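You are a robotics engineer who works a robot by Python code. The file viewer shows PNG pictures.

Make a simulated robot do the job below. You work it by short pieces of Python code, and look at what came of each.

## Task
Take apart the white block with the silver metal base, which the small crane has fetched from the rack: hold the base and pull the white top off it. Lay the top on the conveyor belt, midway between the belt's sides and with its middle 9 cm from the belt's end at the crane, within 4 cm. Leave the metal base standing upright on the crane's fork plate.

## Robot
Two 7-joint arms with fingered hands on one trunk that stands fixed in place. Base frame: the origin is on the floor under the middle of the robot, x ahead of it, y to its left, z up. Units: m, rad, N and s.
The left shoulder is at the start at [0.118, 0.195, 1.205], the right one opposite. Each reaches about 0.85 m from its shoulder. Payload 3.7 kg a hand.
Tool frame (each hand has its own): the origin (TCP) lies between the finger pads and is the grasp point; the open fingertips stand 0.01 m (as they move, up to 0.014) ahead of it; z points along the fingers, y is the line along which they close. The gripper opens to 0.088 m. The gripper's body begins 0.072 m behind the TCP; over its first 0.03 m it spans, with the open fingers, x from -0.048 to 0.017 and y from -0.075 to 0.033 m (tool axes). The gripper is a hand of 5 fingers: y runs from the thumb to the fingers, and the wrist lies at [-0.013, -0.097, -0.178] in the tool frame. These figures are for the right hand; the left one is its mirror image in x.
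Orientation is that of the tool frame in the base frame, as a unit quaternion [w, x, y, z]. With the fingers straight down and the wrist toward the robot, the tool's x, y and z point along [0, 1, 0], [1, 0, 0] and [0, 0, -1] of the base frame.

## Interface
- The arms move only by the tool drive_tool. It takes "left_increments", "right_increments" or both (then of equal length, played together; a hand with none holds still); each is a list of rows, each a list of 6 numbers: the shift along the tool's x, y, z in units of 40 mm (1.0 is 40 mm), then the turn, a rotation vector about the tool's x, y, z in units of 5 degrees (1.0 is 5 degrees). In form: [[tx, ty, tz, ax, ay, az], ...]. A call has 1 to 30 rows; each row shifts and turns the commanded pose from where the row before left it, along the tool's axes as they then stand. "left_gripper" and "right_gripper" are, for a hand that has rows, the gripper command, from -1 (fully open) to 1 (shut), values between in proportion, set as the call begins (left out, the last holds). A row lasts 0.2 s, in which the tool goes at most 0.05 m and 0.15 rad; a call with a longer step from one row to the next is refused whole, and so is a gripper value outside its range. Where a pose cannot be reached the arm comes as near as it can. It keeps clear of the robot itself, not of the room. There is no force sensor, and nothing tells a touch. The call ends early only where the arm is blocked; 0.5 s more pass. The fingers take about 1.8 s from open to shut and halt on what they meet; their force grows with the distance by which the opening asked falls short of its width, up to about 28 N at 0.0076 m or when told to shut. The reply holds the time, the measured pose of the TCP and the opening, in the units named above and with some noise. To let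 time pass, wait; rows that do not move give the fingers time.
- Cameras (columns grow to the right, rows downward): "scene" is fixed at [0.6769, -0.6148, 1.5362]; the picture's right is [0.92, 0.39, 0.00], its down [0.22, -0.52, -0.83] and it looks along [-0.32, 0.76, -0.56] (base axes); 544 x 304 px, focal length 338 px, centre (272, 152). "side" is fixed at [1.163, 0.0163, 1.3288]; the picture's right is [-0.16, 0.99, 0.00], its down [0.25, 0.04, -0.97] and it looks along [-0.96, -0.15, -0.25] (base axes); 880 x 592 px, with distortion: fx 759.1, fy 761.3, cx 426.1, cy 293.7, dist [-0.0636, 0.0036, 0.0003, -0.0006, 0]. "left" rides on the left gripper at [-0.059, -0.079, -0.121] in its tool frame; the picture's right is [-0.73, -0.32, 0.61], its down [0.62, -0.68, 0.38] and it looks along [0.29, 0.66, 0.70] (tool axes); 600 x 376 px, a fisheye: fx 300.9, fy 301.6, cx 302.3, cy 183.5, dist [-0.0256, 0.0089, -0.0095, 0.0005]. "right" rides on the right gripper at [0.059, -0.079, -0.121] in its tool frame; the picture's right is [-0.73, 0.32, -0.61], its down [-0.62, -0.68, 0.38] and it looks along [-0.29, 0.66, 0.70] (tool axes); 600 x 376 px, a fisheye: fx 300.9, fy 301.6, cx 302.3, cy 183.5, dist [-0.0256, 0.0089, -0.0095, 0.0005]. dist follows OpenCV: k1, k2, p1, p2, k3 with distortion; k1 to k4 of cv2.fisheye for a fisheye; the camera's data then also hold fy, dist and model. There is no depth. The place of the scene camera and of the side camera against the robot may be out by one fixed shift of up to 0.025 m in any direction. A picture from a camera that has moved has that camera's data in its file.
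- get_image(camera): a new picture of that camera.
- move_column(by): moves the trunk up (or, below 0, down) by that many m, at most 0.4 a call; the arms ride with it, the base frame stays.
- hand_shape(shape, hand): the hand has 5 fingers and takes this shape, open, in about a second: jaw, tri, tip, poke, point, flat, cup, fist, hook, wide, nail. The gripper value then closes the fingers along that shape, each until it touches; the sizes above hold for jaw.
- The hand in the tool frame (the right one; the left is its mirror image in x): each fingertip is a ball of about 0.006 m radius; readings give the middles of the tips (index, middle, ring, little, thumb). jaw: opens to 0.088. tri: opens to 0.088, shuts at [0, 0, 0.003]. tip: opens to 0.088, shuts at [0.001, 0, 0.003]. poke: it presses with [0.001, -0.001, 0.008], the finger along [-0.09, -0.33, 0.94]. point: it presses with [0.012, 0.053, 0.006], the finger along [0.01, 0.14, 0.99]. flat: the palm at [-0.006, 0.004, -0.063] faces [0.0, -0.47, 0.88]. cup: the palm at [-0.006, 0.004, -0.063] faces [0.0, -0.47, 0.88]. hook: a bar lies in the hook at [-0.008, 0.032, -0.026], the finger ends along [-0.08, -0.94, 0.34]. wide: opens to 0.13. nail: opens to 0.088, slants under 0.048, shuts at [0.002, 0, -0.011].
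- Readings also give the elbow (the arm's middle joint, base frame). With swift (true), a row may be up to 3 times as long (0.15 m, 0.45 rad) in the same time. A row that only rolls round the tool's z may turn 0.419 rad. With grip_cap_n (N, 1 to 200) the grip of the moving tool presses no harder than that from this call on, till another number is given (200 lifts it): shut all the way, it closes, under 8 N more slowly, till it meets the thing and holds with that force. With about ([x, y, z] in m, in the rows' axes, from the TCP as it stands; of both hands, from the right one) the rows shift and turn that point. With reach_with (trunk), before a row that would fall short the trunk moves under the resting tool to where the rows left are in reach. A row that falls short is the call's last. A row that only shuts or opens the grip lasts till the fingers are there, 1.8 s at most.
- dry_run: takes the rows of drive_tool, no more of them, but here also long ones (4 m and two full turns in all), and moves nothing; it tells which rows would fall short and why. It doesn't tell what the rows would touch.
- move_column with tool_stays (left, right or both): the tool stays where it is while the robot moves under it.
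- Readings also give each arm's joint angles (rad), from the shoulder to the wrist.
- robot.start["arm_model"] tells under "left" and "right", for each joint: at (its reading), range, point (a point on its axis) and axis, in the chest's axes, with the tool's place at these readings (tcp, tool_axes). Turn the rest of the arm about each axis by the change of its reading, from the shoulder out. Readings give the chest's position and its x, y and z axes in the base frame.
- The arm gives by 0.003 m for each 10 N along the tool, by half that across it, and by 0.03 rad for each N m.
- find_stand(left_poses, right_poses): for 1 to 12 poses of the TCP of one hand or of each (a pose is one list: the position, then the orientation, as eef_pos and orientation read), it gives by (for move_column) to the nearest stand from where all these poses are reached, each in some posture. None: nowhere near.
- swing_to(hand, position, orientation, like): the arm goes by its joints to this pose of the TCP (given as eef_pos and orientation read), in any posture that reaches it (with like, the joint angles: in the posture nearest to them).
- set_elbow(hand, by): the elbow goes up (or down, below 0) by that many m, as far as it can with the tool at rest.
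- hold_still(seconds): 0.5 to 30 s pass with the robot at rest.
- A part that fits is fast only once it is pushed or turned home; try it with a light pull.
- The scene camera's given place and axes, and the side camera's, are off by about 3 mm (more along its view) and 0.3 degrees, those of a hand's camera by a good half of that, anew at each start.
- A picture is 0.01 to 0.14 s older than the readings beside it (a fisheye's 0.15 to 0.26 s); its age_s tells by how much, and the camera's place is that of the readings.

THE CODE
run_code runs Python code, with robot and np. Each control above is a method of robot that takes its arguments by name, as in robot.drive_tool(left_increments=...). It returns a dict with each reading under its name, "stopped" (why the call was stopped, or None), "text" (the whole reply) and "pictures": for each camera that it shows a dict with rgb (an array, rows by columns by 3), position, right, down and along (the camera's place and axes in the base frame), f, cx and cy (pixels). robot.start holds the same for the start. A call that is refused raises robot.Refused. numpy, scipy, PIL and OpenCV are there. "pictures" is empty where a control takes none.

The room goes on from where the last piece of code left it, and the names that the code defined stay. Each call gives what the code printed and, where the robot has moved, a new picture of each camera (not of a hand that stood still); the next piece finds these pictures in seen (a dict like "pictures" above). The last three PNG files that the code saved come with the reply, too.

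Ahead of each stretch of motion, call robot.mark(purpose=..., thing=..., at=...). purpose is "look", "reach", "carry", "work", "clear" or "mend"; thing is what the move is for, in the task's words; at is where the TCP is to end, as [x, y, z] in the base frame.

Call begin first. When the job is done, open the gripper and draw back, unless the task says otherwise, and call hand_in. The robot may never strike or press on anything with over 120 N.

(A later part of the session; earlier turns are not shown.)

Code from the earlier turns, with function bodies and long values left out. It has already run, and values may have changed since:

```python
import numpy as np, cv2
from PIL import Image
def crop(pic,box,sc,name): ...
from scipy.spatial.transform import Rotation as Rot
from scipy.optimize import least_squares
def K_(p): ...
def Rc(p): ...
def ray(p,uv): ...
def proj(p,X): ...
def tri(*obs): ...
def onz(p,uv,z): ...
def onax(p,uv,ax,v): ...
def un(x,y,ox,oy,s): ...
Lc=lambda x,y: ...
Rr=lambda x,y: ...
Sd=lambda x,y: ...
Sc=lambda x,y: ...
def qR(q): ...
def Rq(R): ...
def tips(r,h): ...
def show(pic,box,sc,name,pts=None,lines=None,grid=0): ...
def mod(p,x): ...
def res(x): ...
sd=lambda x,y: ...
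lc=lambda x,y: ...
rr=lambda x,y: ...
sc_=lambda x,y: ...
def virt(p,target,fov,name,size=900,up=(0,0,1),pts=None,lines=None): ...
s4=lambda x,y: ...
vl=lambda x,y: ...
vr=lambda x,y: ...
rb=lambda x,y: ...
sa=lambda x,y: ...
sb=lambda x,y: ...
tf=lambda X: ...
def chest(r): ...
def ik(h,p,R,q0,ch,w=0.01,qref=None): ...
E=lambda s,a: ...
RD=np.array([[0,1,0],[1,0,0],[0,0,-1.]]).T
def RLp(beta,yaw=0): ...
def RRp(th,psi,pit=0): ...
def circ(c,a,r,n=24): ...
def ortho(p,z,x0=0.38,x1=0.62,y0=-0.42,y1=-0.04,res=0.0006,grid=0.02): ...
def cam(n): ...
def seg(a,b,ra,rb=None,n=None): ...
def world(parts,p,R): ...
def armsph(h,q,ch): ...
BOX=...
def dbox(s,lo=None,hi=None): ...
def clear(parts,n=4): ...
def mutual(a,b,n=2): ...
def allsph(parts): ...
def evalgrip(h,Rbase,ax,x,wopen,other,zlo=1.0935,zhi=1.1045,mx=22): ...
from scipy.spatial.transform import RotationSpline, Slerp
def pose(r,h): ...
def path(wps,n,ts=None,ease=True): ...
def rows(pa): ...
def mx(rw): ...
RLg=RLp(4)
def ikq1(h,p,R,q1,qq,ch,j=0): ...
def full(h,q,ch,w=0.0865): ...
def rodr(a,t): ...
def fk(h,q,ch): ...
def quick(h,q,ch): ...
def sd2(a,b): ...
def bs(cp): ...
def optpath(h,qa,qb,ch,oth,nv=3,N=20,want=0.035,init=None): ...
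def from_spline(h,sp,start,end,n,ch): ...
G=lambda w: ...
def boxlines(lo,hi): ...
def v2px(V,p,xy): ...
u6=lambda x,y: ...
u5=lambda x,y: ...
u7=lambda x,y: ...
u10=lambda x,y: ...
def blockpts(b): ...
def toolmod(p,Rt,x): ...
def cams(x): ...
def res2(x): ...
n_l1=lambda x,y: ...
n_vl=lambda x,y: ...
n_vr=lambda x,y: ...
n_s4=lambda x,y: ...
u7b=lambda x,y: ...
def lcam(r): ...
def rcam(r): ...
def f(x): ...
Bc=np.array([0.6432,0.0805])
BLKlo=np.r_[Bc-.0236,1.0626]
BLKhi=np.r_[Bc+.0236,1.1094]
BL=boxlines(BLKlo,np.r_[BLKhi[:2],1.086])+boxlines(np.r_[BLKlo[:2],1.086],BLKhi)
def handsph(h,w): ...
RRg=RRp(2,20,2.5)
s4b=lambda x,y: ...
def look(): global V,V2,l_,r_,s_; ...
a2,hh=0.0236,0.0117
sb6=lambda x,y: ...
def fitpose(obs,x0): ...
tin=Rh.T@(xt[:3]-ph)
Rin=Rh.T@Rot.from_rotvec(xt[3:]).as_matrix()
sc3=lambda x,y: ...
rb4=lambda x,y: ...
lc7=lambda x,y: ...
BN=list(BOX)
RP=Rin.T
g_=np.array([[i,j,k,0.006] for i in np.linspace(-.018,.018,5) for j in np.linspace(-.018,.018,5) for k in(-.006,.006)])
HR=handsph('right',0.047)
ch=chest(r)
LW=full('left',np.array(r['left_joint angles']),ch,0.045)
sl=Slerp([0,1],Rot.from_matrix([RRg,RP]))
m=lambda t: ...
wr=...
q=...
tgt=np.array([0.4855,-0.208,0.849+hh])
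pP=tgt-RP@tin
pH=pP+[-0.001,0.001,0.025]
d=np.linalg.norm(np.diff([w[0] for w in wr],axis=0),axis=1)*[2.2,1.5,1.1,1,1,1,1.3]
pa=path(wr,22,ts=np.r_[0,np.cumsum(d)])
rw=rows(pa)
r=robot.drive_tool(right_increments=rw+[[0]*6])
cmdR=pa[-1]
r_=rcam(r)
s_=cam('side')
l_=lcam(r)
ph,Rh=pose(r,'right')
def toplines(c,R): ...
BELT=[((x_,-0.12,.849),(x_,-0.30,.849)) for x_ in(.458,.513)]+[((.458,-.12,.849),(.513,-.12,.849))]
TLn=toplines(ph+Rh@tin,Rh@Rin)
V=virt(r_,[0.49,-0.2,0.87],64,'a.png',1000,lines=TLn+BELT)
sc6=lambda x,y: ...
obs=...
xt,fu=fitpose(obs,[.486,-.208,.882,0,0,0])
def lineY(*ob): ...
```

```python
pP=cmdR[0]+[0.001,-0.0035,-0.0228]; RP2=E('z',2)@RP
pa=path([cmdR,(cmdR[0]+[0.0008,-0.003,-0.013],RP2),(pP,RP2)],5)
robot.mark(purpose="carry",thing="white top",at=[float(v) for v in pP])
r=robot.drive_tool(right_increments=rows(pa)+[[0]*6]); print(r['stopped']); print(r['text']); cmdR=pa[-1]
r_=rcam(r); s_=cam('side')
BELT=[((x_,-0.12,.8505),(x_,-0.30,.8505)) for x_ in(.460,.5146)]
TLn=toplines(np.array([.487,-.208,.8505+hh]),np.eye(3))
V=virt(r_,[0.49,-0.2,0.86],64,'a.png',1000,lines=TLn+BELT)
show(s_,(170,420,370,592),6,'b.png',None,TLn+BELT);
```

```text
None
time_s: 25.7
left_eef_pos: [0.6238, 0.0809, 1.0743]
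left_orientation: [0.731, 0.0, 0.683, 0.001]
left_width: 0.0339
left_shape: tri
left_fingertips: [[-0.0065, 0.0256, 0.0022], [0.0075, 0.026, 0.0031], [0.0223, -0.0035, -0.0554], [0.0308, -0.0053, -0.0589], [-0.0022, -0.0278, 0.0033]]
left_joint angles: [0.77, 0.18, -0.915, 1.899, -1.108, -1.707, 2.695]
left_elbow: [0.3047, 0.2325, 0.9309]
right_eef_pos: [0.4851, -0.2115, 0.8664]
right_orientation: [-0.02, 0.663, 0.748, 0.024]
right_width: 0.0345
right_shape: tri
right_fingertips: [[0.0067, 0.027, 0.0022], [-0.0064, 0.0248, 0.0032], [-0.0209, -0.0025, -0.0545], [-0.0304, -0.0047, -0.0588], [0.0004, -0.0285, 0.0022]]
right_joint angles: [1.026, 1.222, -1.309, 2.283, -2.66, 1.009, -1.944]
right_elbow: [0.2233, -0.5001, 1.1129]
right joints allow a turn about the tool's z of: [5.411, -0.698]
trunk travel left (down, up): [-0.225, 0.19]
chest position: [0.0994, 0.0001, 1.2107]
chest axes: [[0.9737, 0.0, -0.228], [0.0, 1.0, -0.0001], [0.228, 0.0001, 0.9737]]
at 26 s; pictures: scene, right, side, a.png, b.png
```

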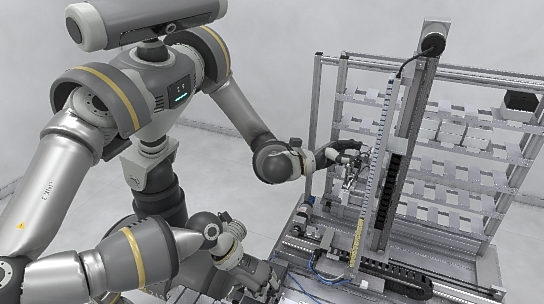

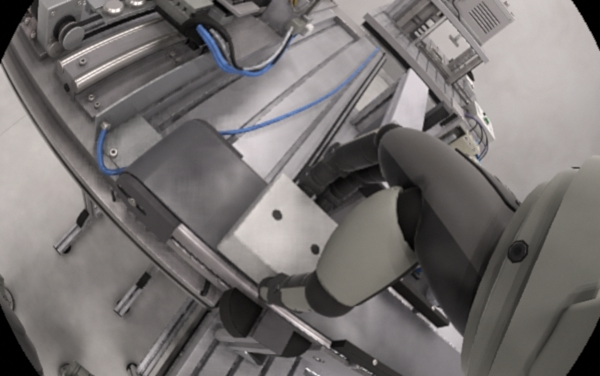

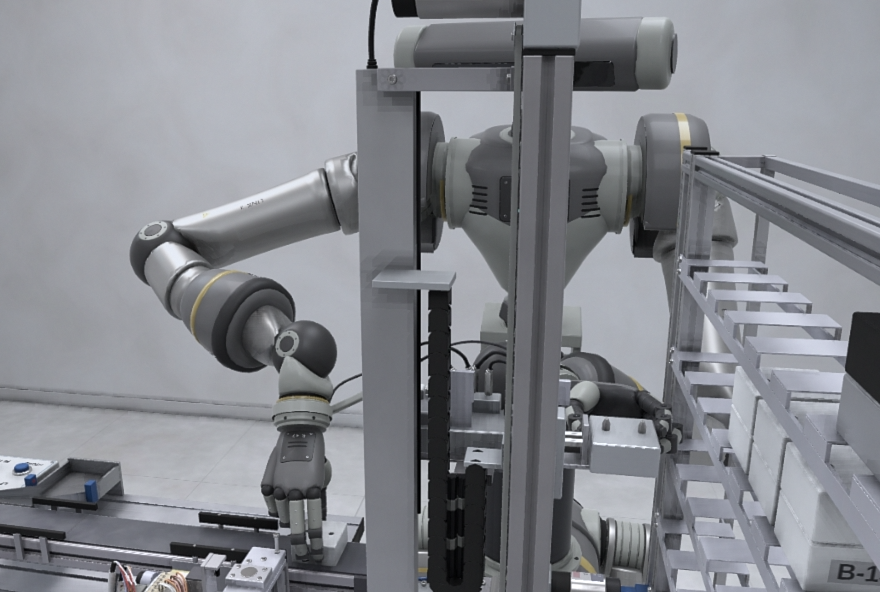

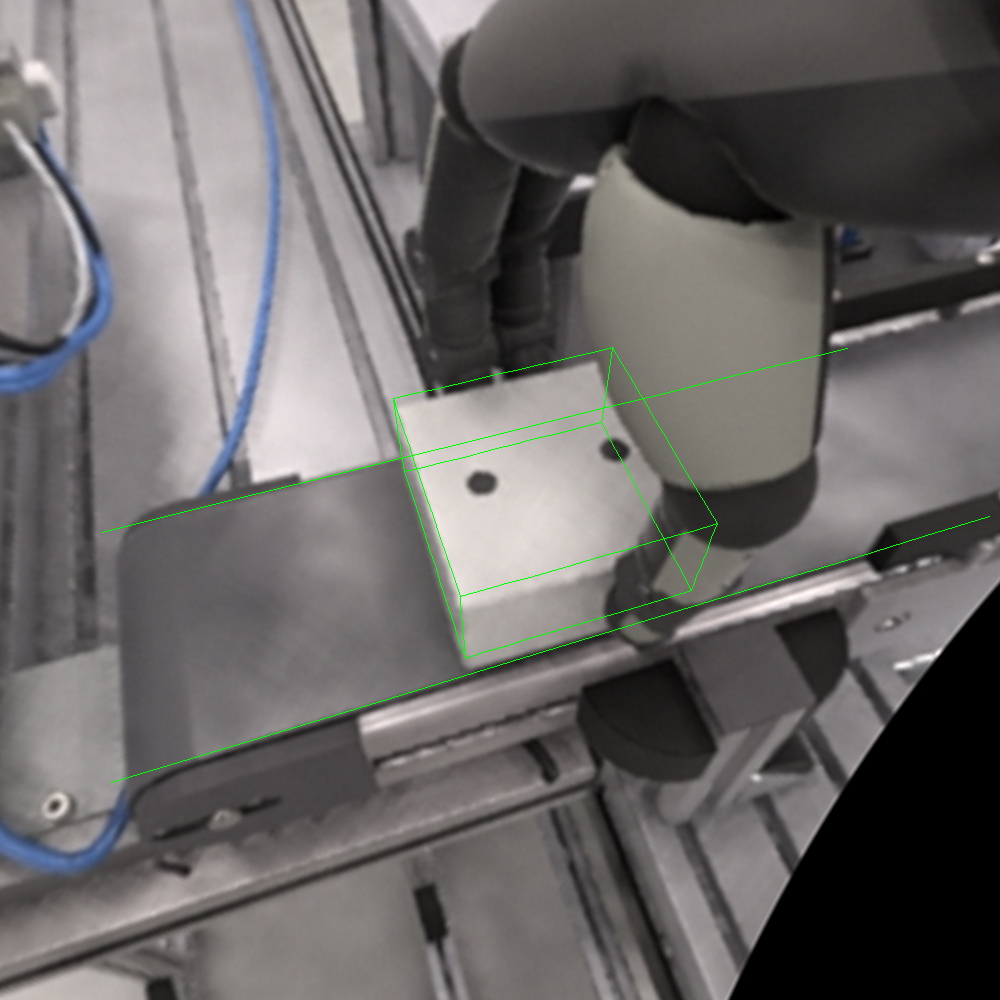

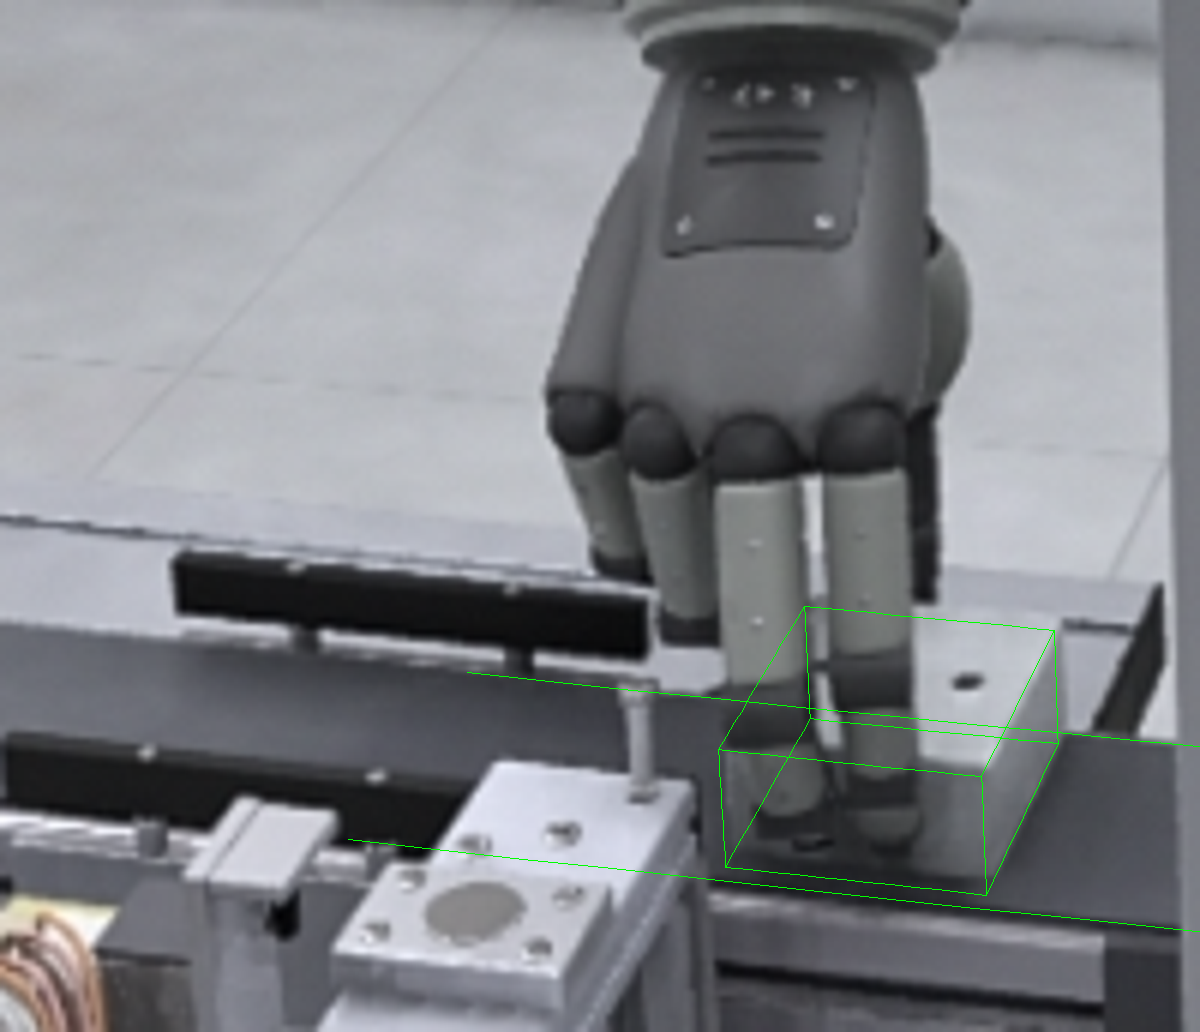

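```python
obs=[(s_,'near_l',sc6(1062,622),1),(s_,'far_l',sc6(989,768),1),(s_,'b_far_l',sc6(991,882),1),(s_,'b_near_l',sc6(1064,734),1),(s_,'hole_l',sc6(967,681),1),
(V,'far_l',(395,406),5),(V,'near_l',(463,608),5),(V,'b_near_l',(469,668),5),(V,'hole_l',(482,483),5),(V,'hole_r',(614,450),5)]
xt,fu=fitpose(obs,[.486,-.208,.862,0,0,0]); print(xt[:3],np.degrees(xt[3:]),fu.round(1),'bottom',xt[2]-hh)
print('near edge',lineY((V,(360,712)),(V,(560,652)),(V,(860,562)),(s_,sc6(470,675)),(s_,sc6(1100,737))))
ch=chest(r); pl,Rl=pose(r,'left'); pLc=np.array([0.6235,0.0808,1.074])
wl=[(pLc,RLg),(np.array([0.614,0.0803,1.074]),RLg),(np.array([0.605,0.0765,1.074]),RLg),(np.array([0.588,0.064,1.076]),RLg),(np.array([0.55,0.045,1.085]),RLg),(np.array([0.515,0.04,1.10]),E('y',8)@RLg)]
d=np.linalg.norm(np.diff([w[0] for w in wl],axis=0),axis=1)*[2,2,1.5,1,1]
paL=path(wl,11,ts=np.r_[0,np.cumsum(d)])
wr=[cmdR,(cmdR[0]+[-0.002,0.002,0.03],cmdR[1]),(cmdR[0]+[-0.012,-0.015,0.08],cmdR[1]),(cmdR[0]+[-0.02,-0.05,0.135],cmdR[1])]
paR=path(wr,11); HL=handsph('left',0.0607); HRo=handsph('right',0.058)
ql=np.array(r['left_joint angles']); qr=np.array(r['right_joint angles'])
for (p,R),(p2,R2) in zip(paL,paR):
    ql,_=ik('left',p,R,ql,ch); qr,_=ik('right',p2,R2,qr,ch); Wl={**world(HL,p,R),**armsph('left',ql,ch)}; Wr={**world(HRo,p2,R2),**armsph('right',qr,ch)}
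    print(p,clear(Wl,1),dbox(allsph(Wl),BLKlo,BLKhi).round(4),p2,clear(Wr,1),mutual(Wl,Wr,1))
print(robot.dry_run(left_increments=rows(paL),right_increments=rows(paR))['text'])
```

```text
[ 0.4844 -0.2078  0.863 ] [-0.5077 -0.0602 -0.193 ] [-0.3 -0.3 -0.3 -0.4 -0.   0.2 -0.2 -0.1  0.2  0.6 -0.1  0.  -0.1  0.2 -0.2  0.2 -0.3  0.1  0.2 -0.3] bottom 0.8513117936769132
near edge (array([0.4593, 0.8498]), array([ 0.0002,  0.    , -0.0002,  0.0002, -0.0002]))
[0.6235 0.0808 1.074 ] [(0.0009, 'thumb', 'vplate')] [0.0055] [ 0.4865 -0.2122  0.8671] [(0.0025, 'middle', 'gantry')] [(0.1106, 'flange', 'cam')]
[0.6206 0.0807 1.074 ] [(0.0038, 'thumb', 'vplate')] [0.0061] [ 0.4864 -0.2113  0.8727] [(0.0039, 'middle', 'gantry')] [(0.1073, 'flange', 'cam')]
[0.615  0.0804 1.074 ] [(0.0058, 'thumb', 'carr')] [0.0066] [ 0.4857 -0.2104  0.8838] [(0.0068, 'middle', 'gantry')] [(0.1022, 'flange', 'cam')]
[0.6073 0.0777 1.074 ] [(0.0055, 'middle', 'post2')] [0.0079] [ 0.4842 -0.2103  0.9   ] [(0.0127, 'middle', 'pin')] [(0.0954, 'flange', 'cam')]
[0.599  0.0724 1.0744] [(0.0066, 'middle', 'post2')] [0.0119] [ 0.4814 -0.2136  0.9159] [(0.0187, 'middle', 'pin')] [(0.0914, 'flange', 'cam')]
[0.5897 0.0651 1.0757] [(0.0098, 'middle', 'post2')] [0.0204] [ 0.4778 -0.2199  0.9314] [(0.0293, 'middle', 'pin')] [(0.09, 'flange', 'cam')]
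[0.577  0.0572 1.078 ] [(0.0175, 'middle', 'post2')] [0.0331] [ 0.4747 -0.2269  0.9464] [(0.0416, 'middle', 'pin')] [(0.0892, 'flange', 'cam')]
[0.5614 0.0489 1.0817] [(0.026, 'middle', 'post2')] [0.0487] [ 0.4723 -0.2341  0.9609] [(0.0546, 'middle', 'pin')] [(0.0893, 'flange', 'cam')]
[0.5459 0.0441 1.0863] [(0.0324, 'middle', 'post2')] [0.0642] [ 0.4701 -0.2424  0.975 ] [(0.0686, 'middle', 'pin')] [(0.0951, 'flange', 'cam')]
[0.5306 0.0412 1.0924] [(0.0366, 'middle', 'post1')] [0.0799] [ 0.4682 -0.2518  0.9888] [(0.0832, 'middle', 'pin')] [(0.1021, 'flange', 'cam')]
[0.5202 0.0402 1.0974] [(0.0376, 'middle', 'post1')] [0.0905] [ 0.467  -0.2587  0.9977] [(0.0925, 'index', 'pin')] [(0.1075, 'fore', 'cam')]
[0.515 0.04  1.1  ] [(0.0377, 'middle', 'post1')] [0.0955] [ 0.4665 -0.2622  1.0021] [(0.0972, 'index', 'pin')] [(0.1109, 'flange', 'cam')]
every row is in reach
left fingertips at the last pose, as now bent (base frame): [[0.518, 0.066, 1.106], [0.517, 0.066, 1.092], [0.458, 0.036, 1.081], [0.454, 0.035, 1.072], [0.518, 0.012, 1.101]]
right fingertips at the last pose, as now bent (base frame): [[0.492, -0.251, 0.999], [0.491, -0.266, 0.999], [0.465, -0.287, 1.055], [0.465, -0.297, 1.059], [0.437, -0.265, 1.0]]
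at 26 s; pictures: scene, side
```

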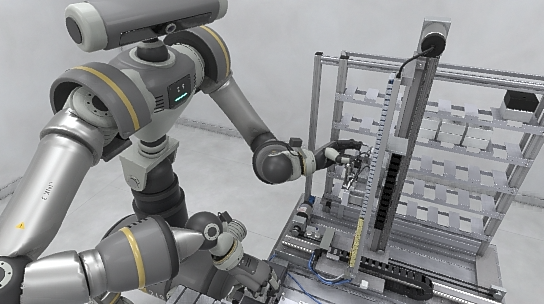

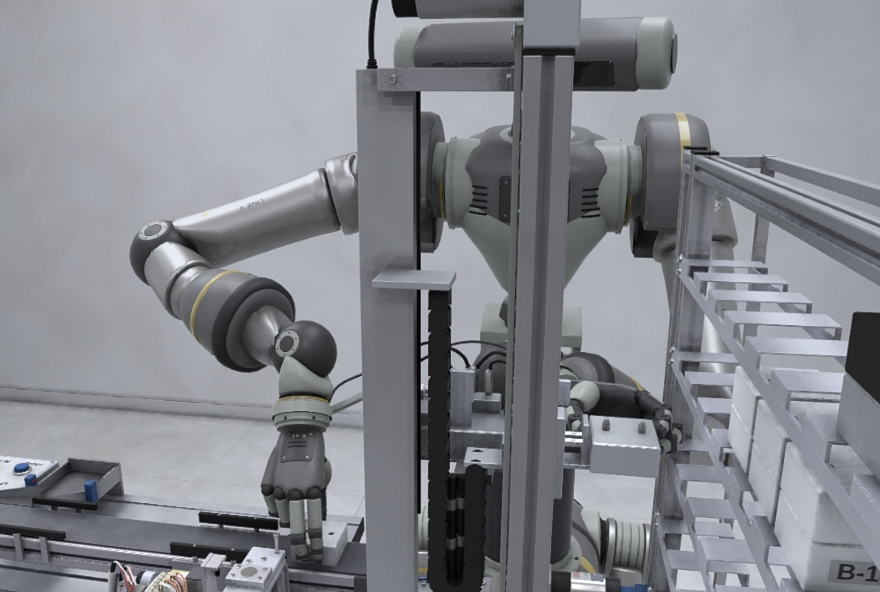

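```python
robot.mark(purpose="clear",thing="white top and silver metal base",at=[float(v) for v in paR[-1][0]])
nx=(cmdR[0]+[0.001,0,-0.001],cmdR[1])
r=robot.drive_tool(right_increments=rows([cmdR,nx])+[[0]*6]*3,left_increments=[[0]*6]*4,right_gripper=G(0.058),left_gripper=G(0.060)); print(r['stopped']); print(r['text']); cmdR=nx
r_=rcam(r); s_=cam('side'); l_=lcam(r); print(tips(r,'right')[[0,1,4]],tips(r,'left')[[0,1,4]])
V=virt(r_,[0.49,-0.2,0.86],56,'a.png',900,lines=TLn+BELT)
show(s_,(540,370,700,500),6,'b.png',None,BL[:12]);
V2=virt(l_,[0.645,0.07,1.085],44,'c.png',900,lines=BL[:12])
```

```text
None
time_s: 27.0
left_eef_pos: [0.624, 0.0808, 1.0745]
left_orientation: [0.731, 0.0, 0.682, 0.001]
left_width: 0.0627
left_shape: tri
left_fingertips: [[-0.0069, 0.038, 0.0041], [0.0075, 0.0384, 0.0029], [0.0212, -0.005, -0.0502], [0.031, -0.007, -0.0547], [-0.0008, -0.0394, 0.0026]]
left_joint angles: [0.77, 0.18, -0.913, 1.901, -1.108, -1.707, 2.695]
left_elbow: [0.3047, 0.2325, 0.9309]
right_eef_pos: [0.4868, -0.2121, 0.8651]
right_orientation: [-0.021, 0.663, 0.748, 0.024]
right_width: 0.0594
right_shape: tri
right_fingertips: [[0.0079, 0.0374, 0.0027], [-0.0067, 0.0355, 0.0024], [-0.0214, -0.0061, -0.0498], [-0.0308, -0.0061, -0.0555], [-0.0004, -0.0375, 0.0017]]
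right_joint angles: [1.026, 1.215, -1.309, 2.272, -2.658, 1.007, -1.948]
right_elbow: [0.2253, -0.4965, 1.1097]
left joints allow a turn about the tool's z of: [6.283, -1.396]
right joints allow a turn about the tool's z of: [5.411, -0.698]
trunk travel left (down, up): [-0.225, 0.19]
chest position: [0.0996, 0.0, 1.2106]
chest axes: [[0.9736, 0.0, -0.2284], [0.0, 1.0, 0.0], [0.2284, 0.0, 0.9736]]
[[ 0.523  -0.1996  0.8632]
 [ 0.5228 -0.2143  0.8626]
 [ 0.4496 -0.2169  0.8631]] [[0.6276 0.1188 1.0817]
 [0.6274 0.1192 1.0673]
 [0.6266 0.0414 1.0754]]
at 27 s; pictures: scene, right, left, side, a.png, b.png, c.png
```

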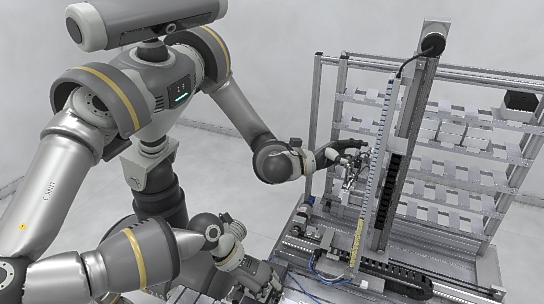

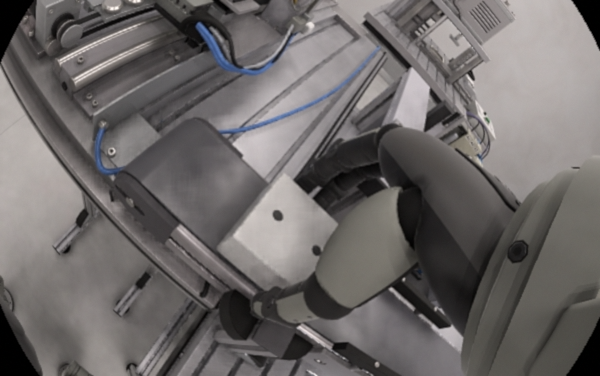

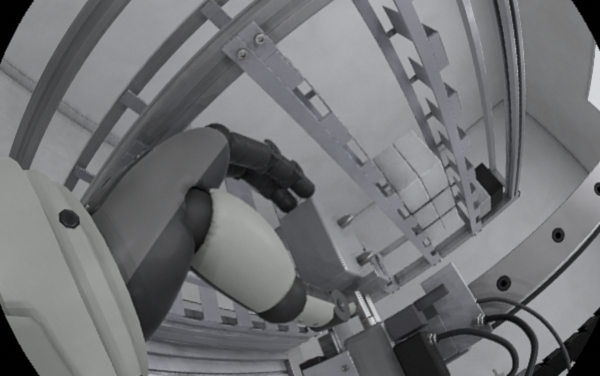

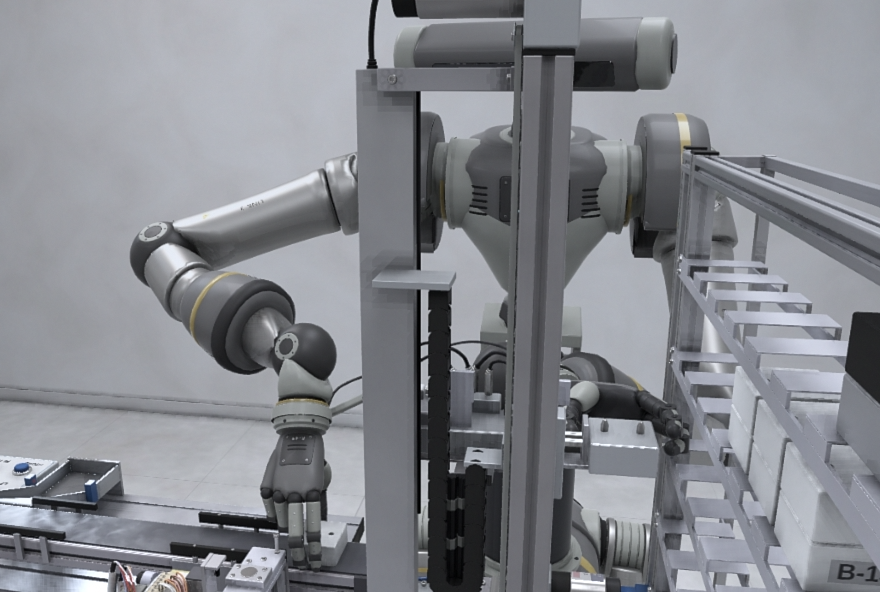

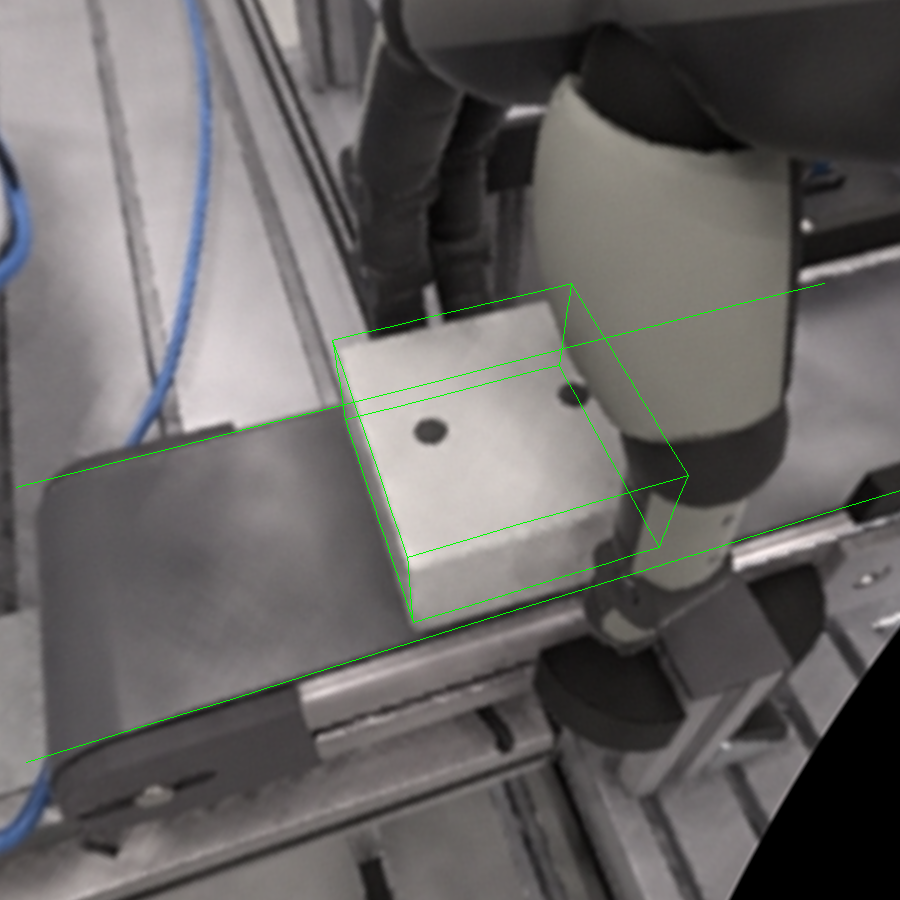

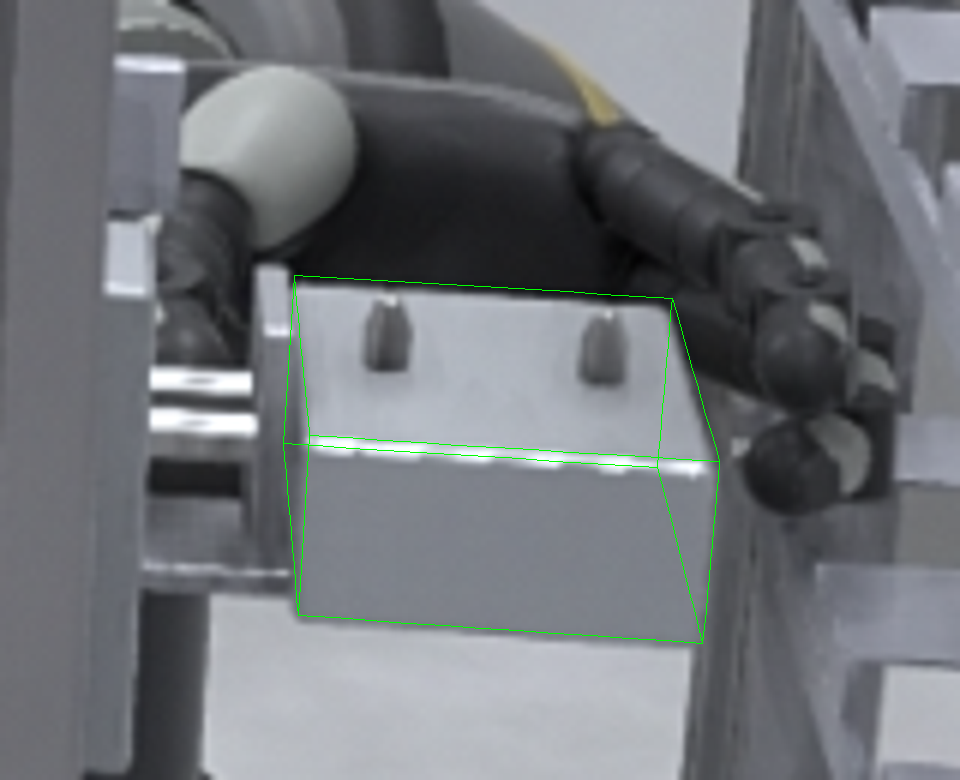

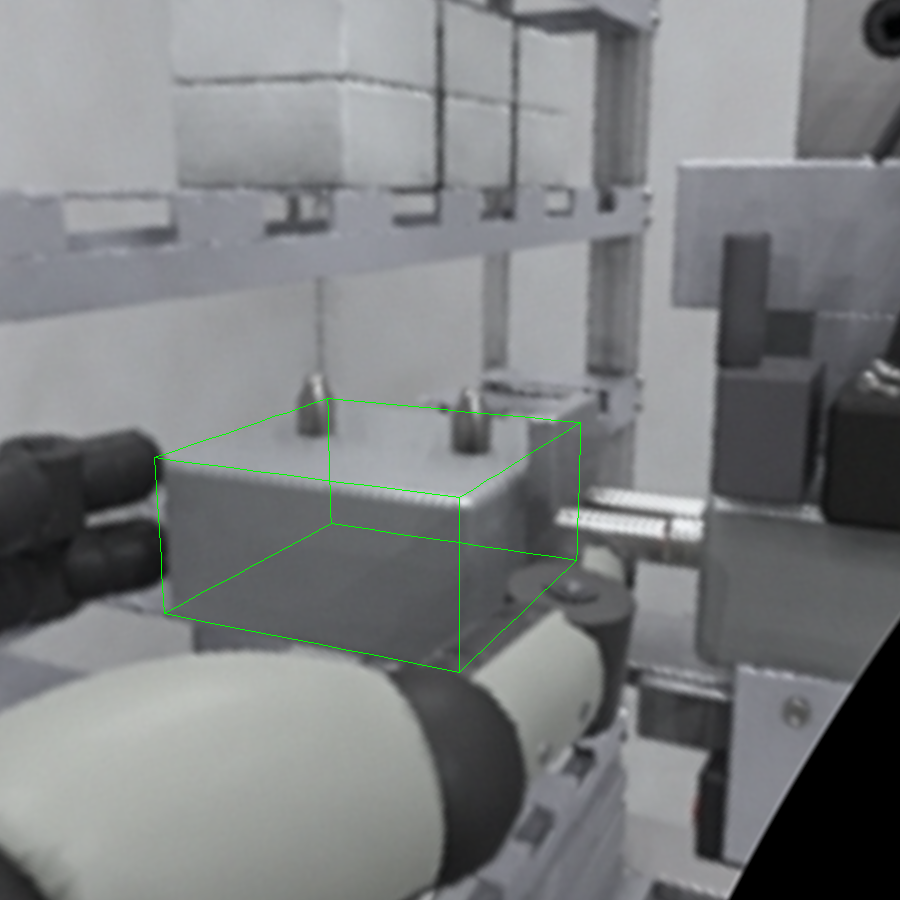

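```python
robot.mark(purpose="clear",thing="white top and silver metal base",at=[float(v) for v in paR[-1][0]])
rl,rr2=rows(paL),rows(paR)
r=robot.drive_tool(left_increments=rl[:7],right_increments=rr2[:7]); print(r['stopped'])
if r['stopped'] is None:
    r=robot.drive_tool(left_increments=rl[7:]+[[0]*6],right_increments=rr2[7:]+[[0]*6],left_gripper=-1.0,right_gripper=-1.0)
print(r['stopped']); print(r['text'])
r_=rcam(r); s_=cam('side'); l_=lcam(r); c_=cam('scene')
z=0.8505+2*hh
Image.fromarray(np.vstack([np.hstack([ortho(r_,z,.42,.56,-.28,-.09,.0003,.01),ortho(s_,z,.42,.56,-.28,-.09,.0003,.01)]),np.hstack([ortho(c_,z,.42,.56,-.28,-.09,.0003,.01),ortho(r_,.8505,.42,.56,-.28,-.09,.0003,.01)])])).save('a.png')
show(s_,(540,370,700,500),6,'b.png');
V2=virt(l_,[0.645,0.07,1.075],30,'c.png',900)
```

```text
None
None
time_s: 30.2
left_eef_pos: [0.5147, 0.0389, 1.0985]
left_orientation: [0.681, 0.001, 0.732, -0.001]
left_width: 0.0877
left_shape: tri
left_fingertips: [[-0.0079, 0.048, 0.0022], [0.0072, 0.0504, 0.0042], [0.0215, -0.0059, -0.047], [0.0308, -0.0064, -0.0522], [0.0003, -0.0501, 0.0012]]
left_joint angles: [0.604, -0.012, -0.99, 2.182, -1.349, -1.855, 2.295]
left_elbow: [0.2587, 0.1672, 0.8984]
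right_eef_pos: [0.466, -0.2626, 1.0001]
right_orientation: [-0.021, 0.663, 0.748, 0.024]
right_width: 0.0872
right_shape: tri
right_fingertips: [[0.0077, 0.0493, 0.0029], [-0.0071, 0.0501, 0.0029], [-0.0206, -0.0064, -0.0463], [-0.0302, -0.0068, -0.0521], [-0.0007, -0.05, 0.0014]]
right_joint angles: [1.243, 1.513, -1.115, 2.45, -2.155, 1.059, -2.169]
right_elbow: [0.1645, -0.5243, 1.1916]
left joints allow a turn about the tool's z of: [2.618, -1.047]
right joints allow a turn about the tool's z of: [5.585, -0.524]
trunk travel left (down, up): [-0.225, 0.19]
chest position: [0.0986, 0.0001, 1.2107]
chest axes: [[0.9732, -0.0001, -0.2301], [0.0, 1.0, -0.0001], [0.2301, 0.0001, 0.9732]]
at 30 s; pictures: scene, right, left, side, a.png, b.png, c.png
```

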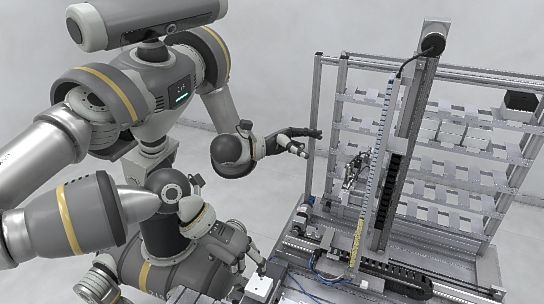

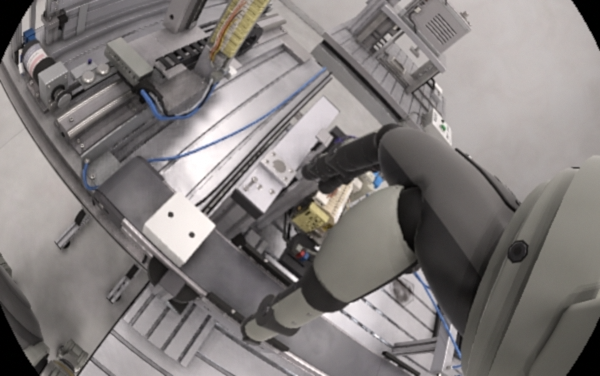

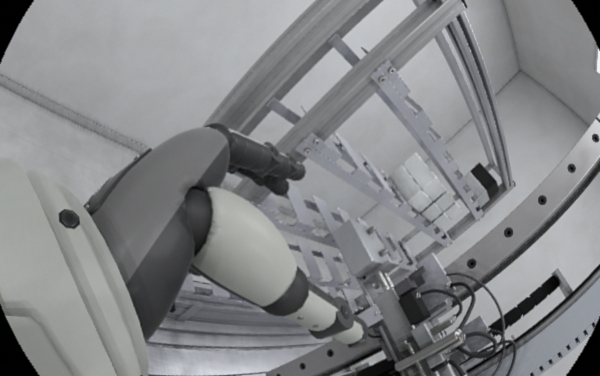

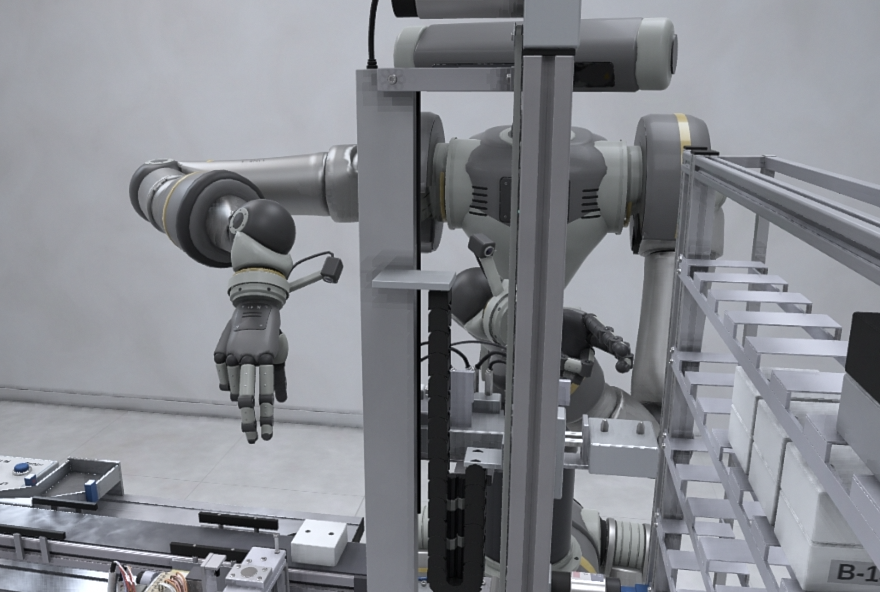

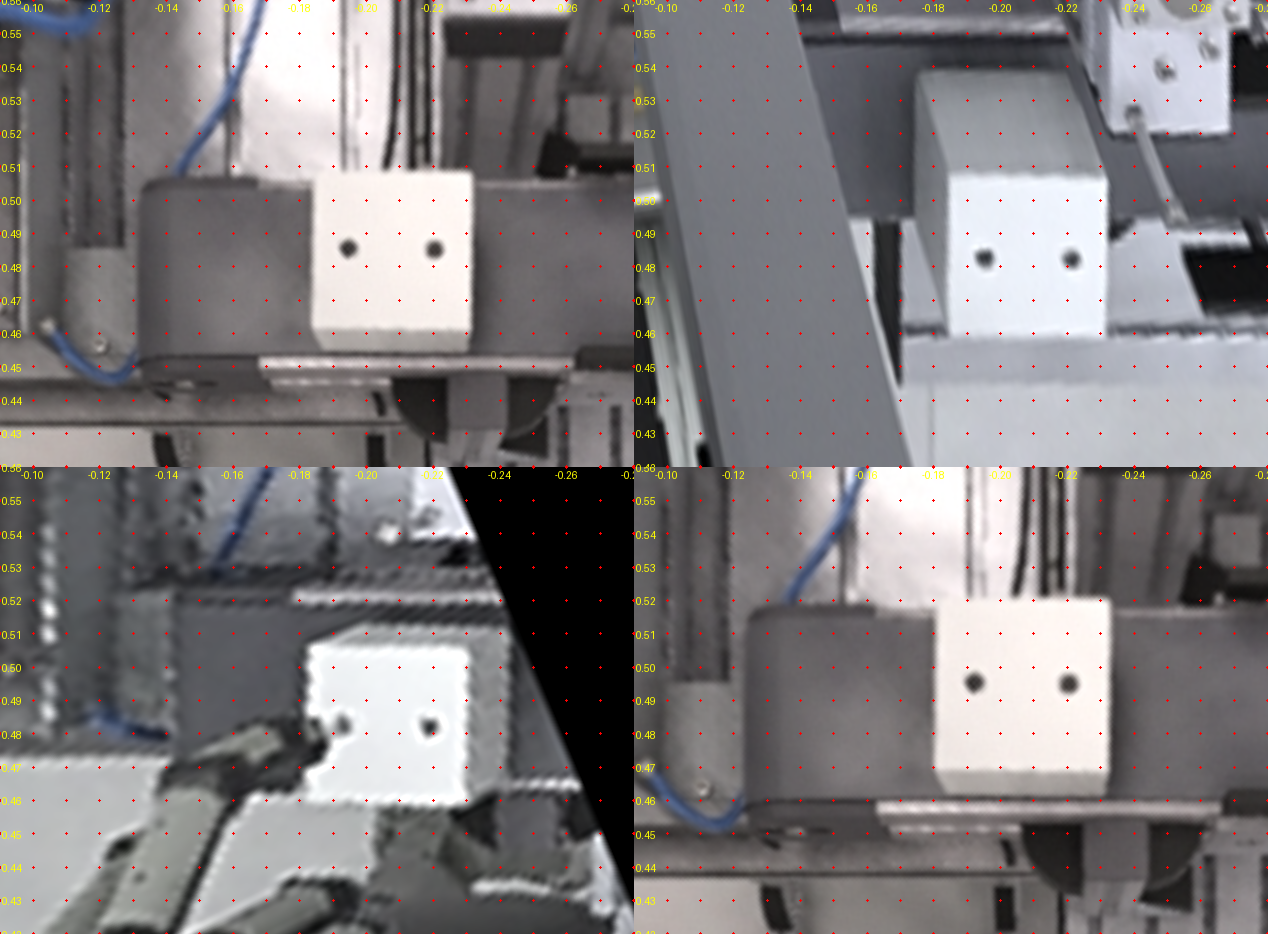

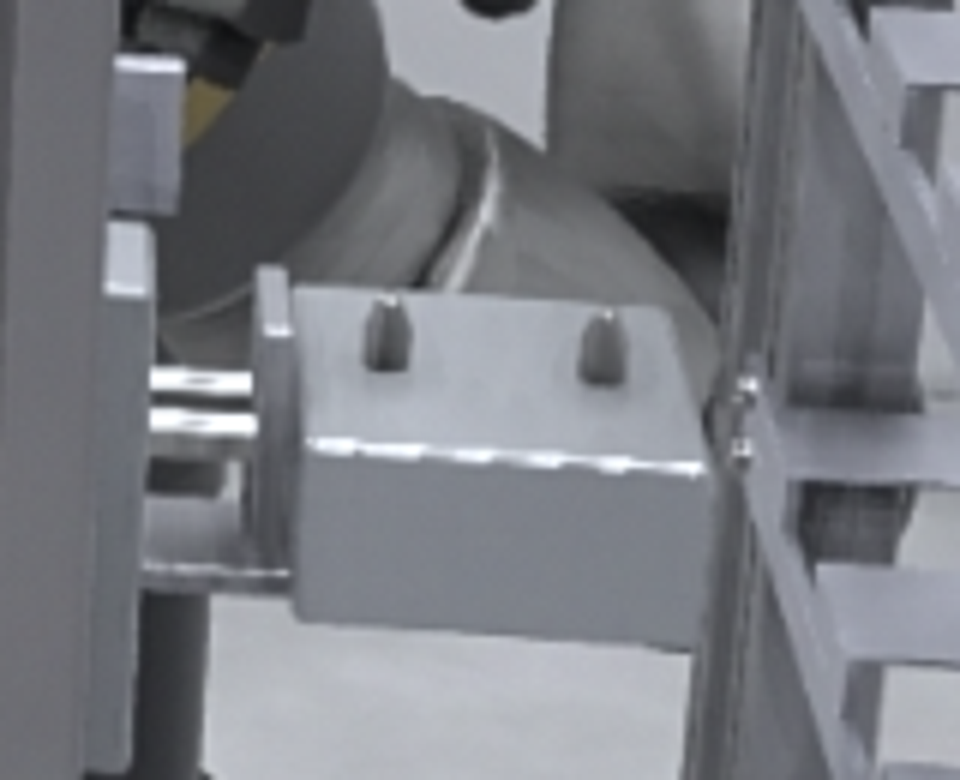

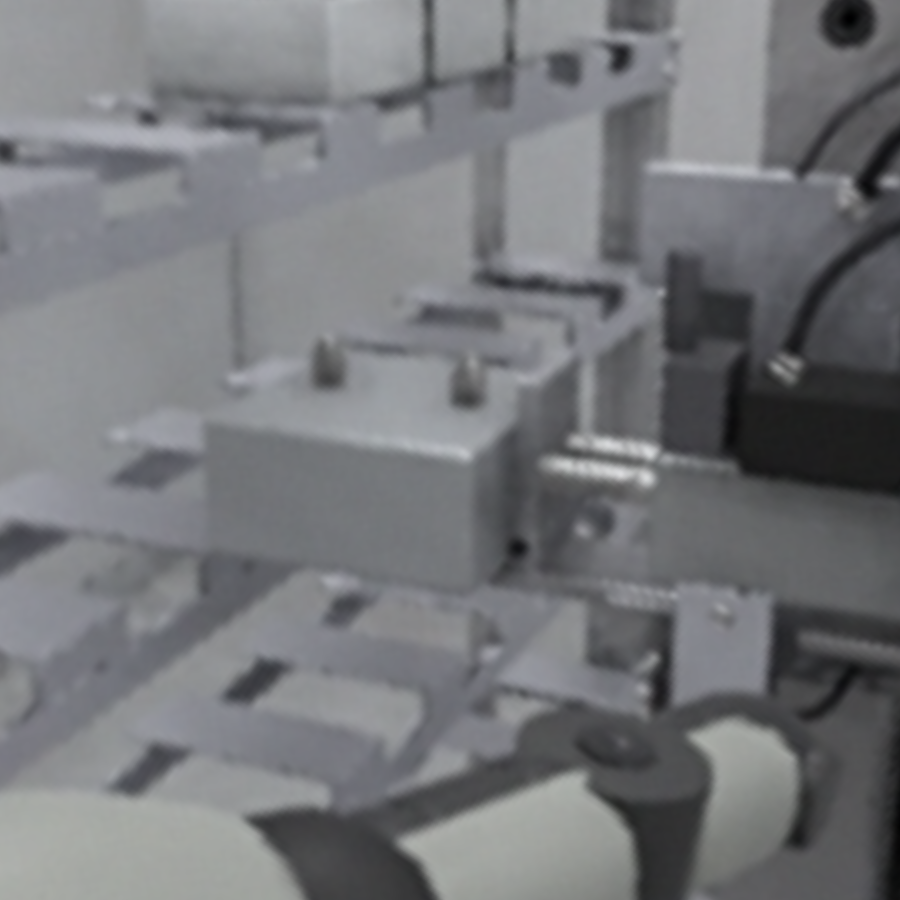

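Request:
hand_in()

```text
Handed in.
```

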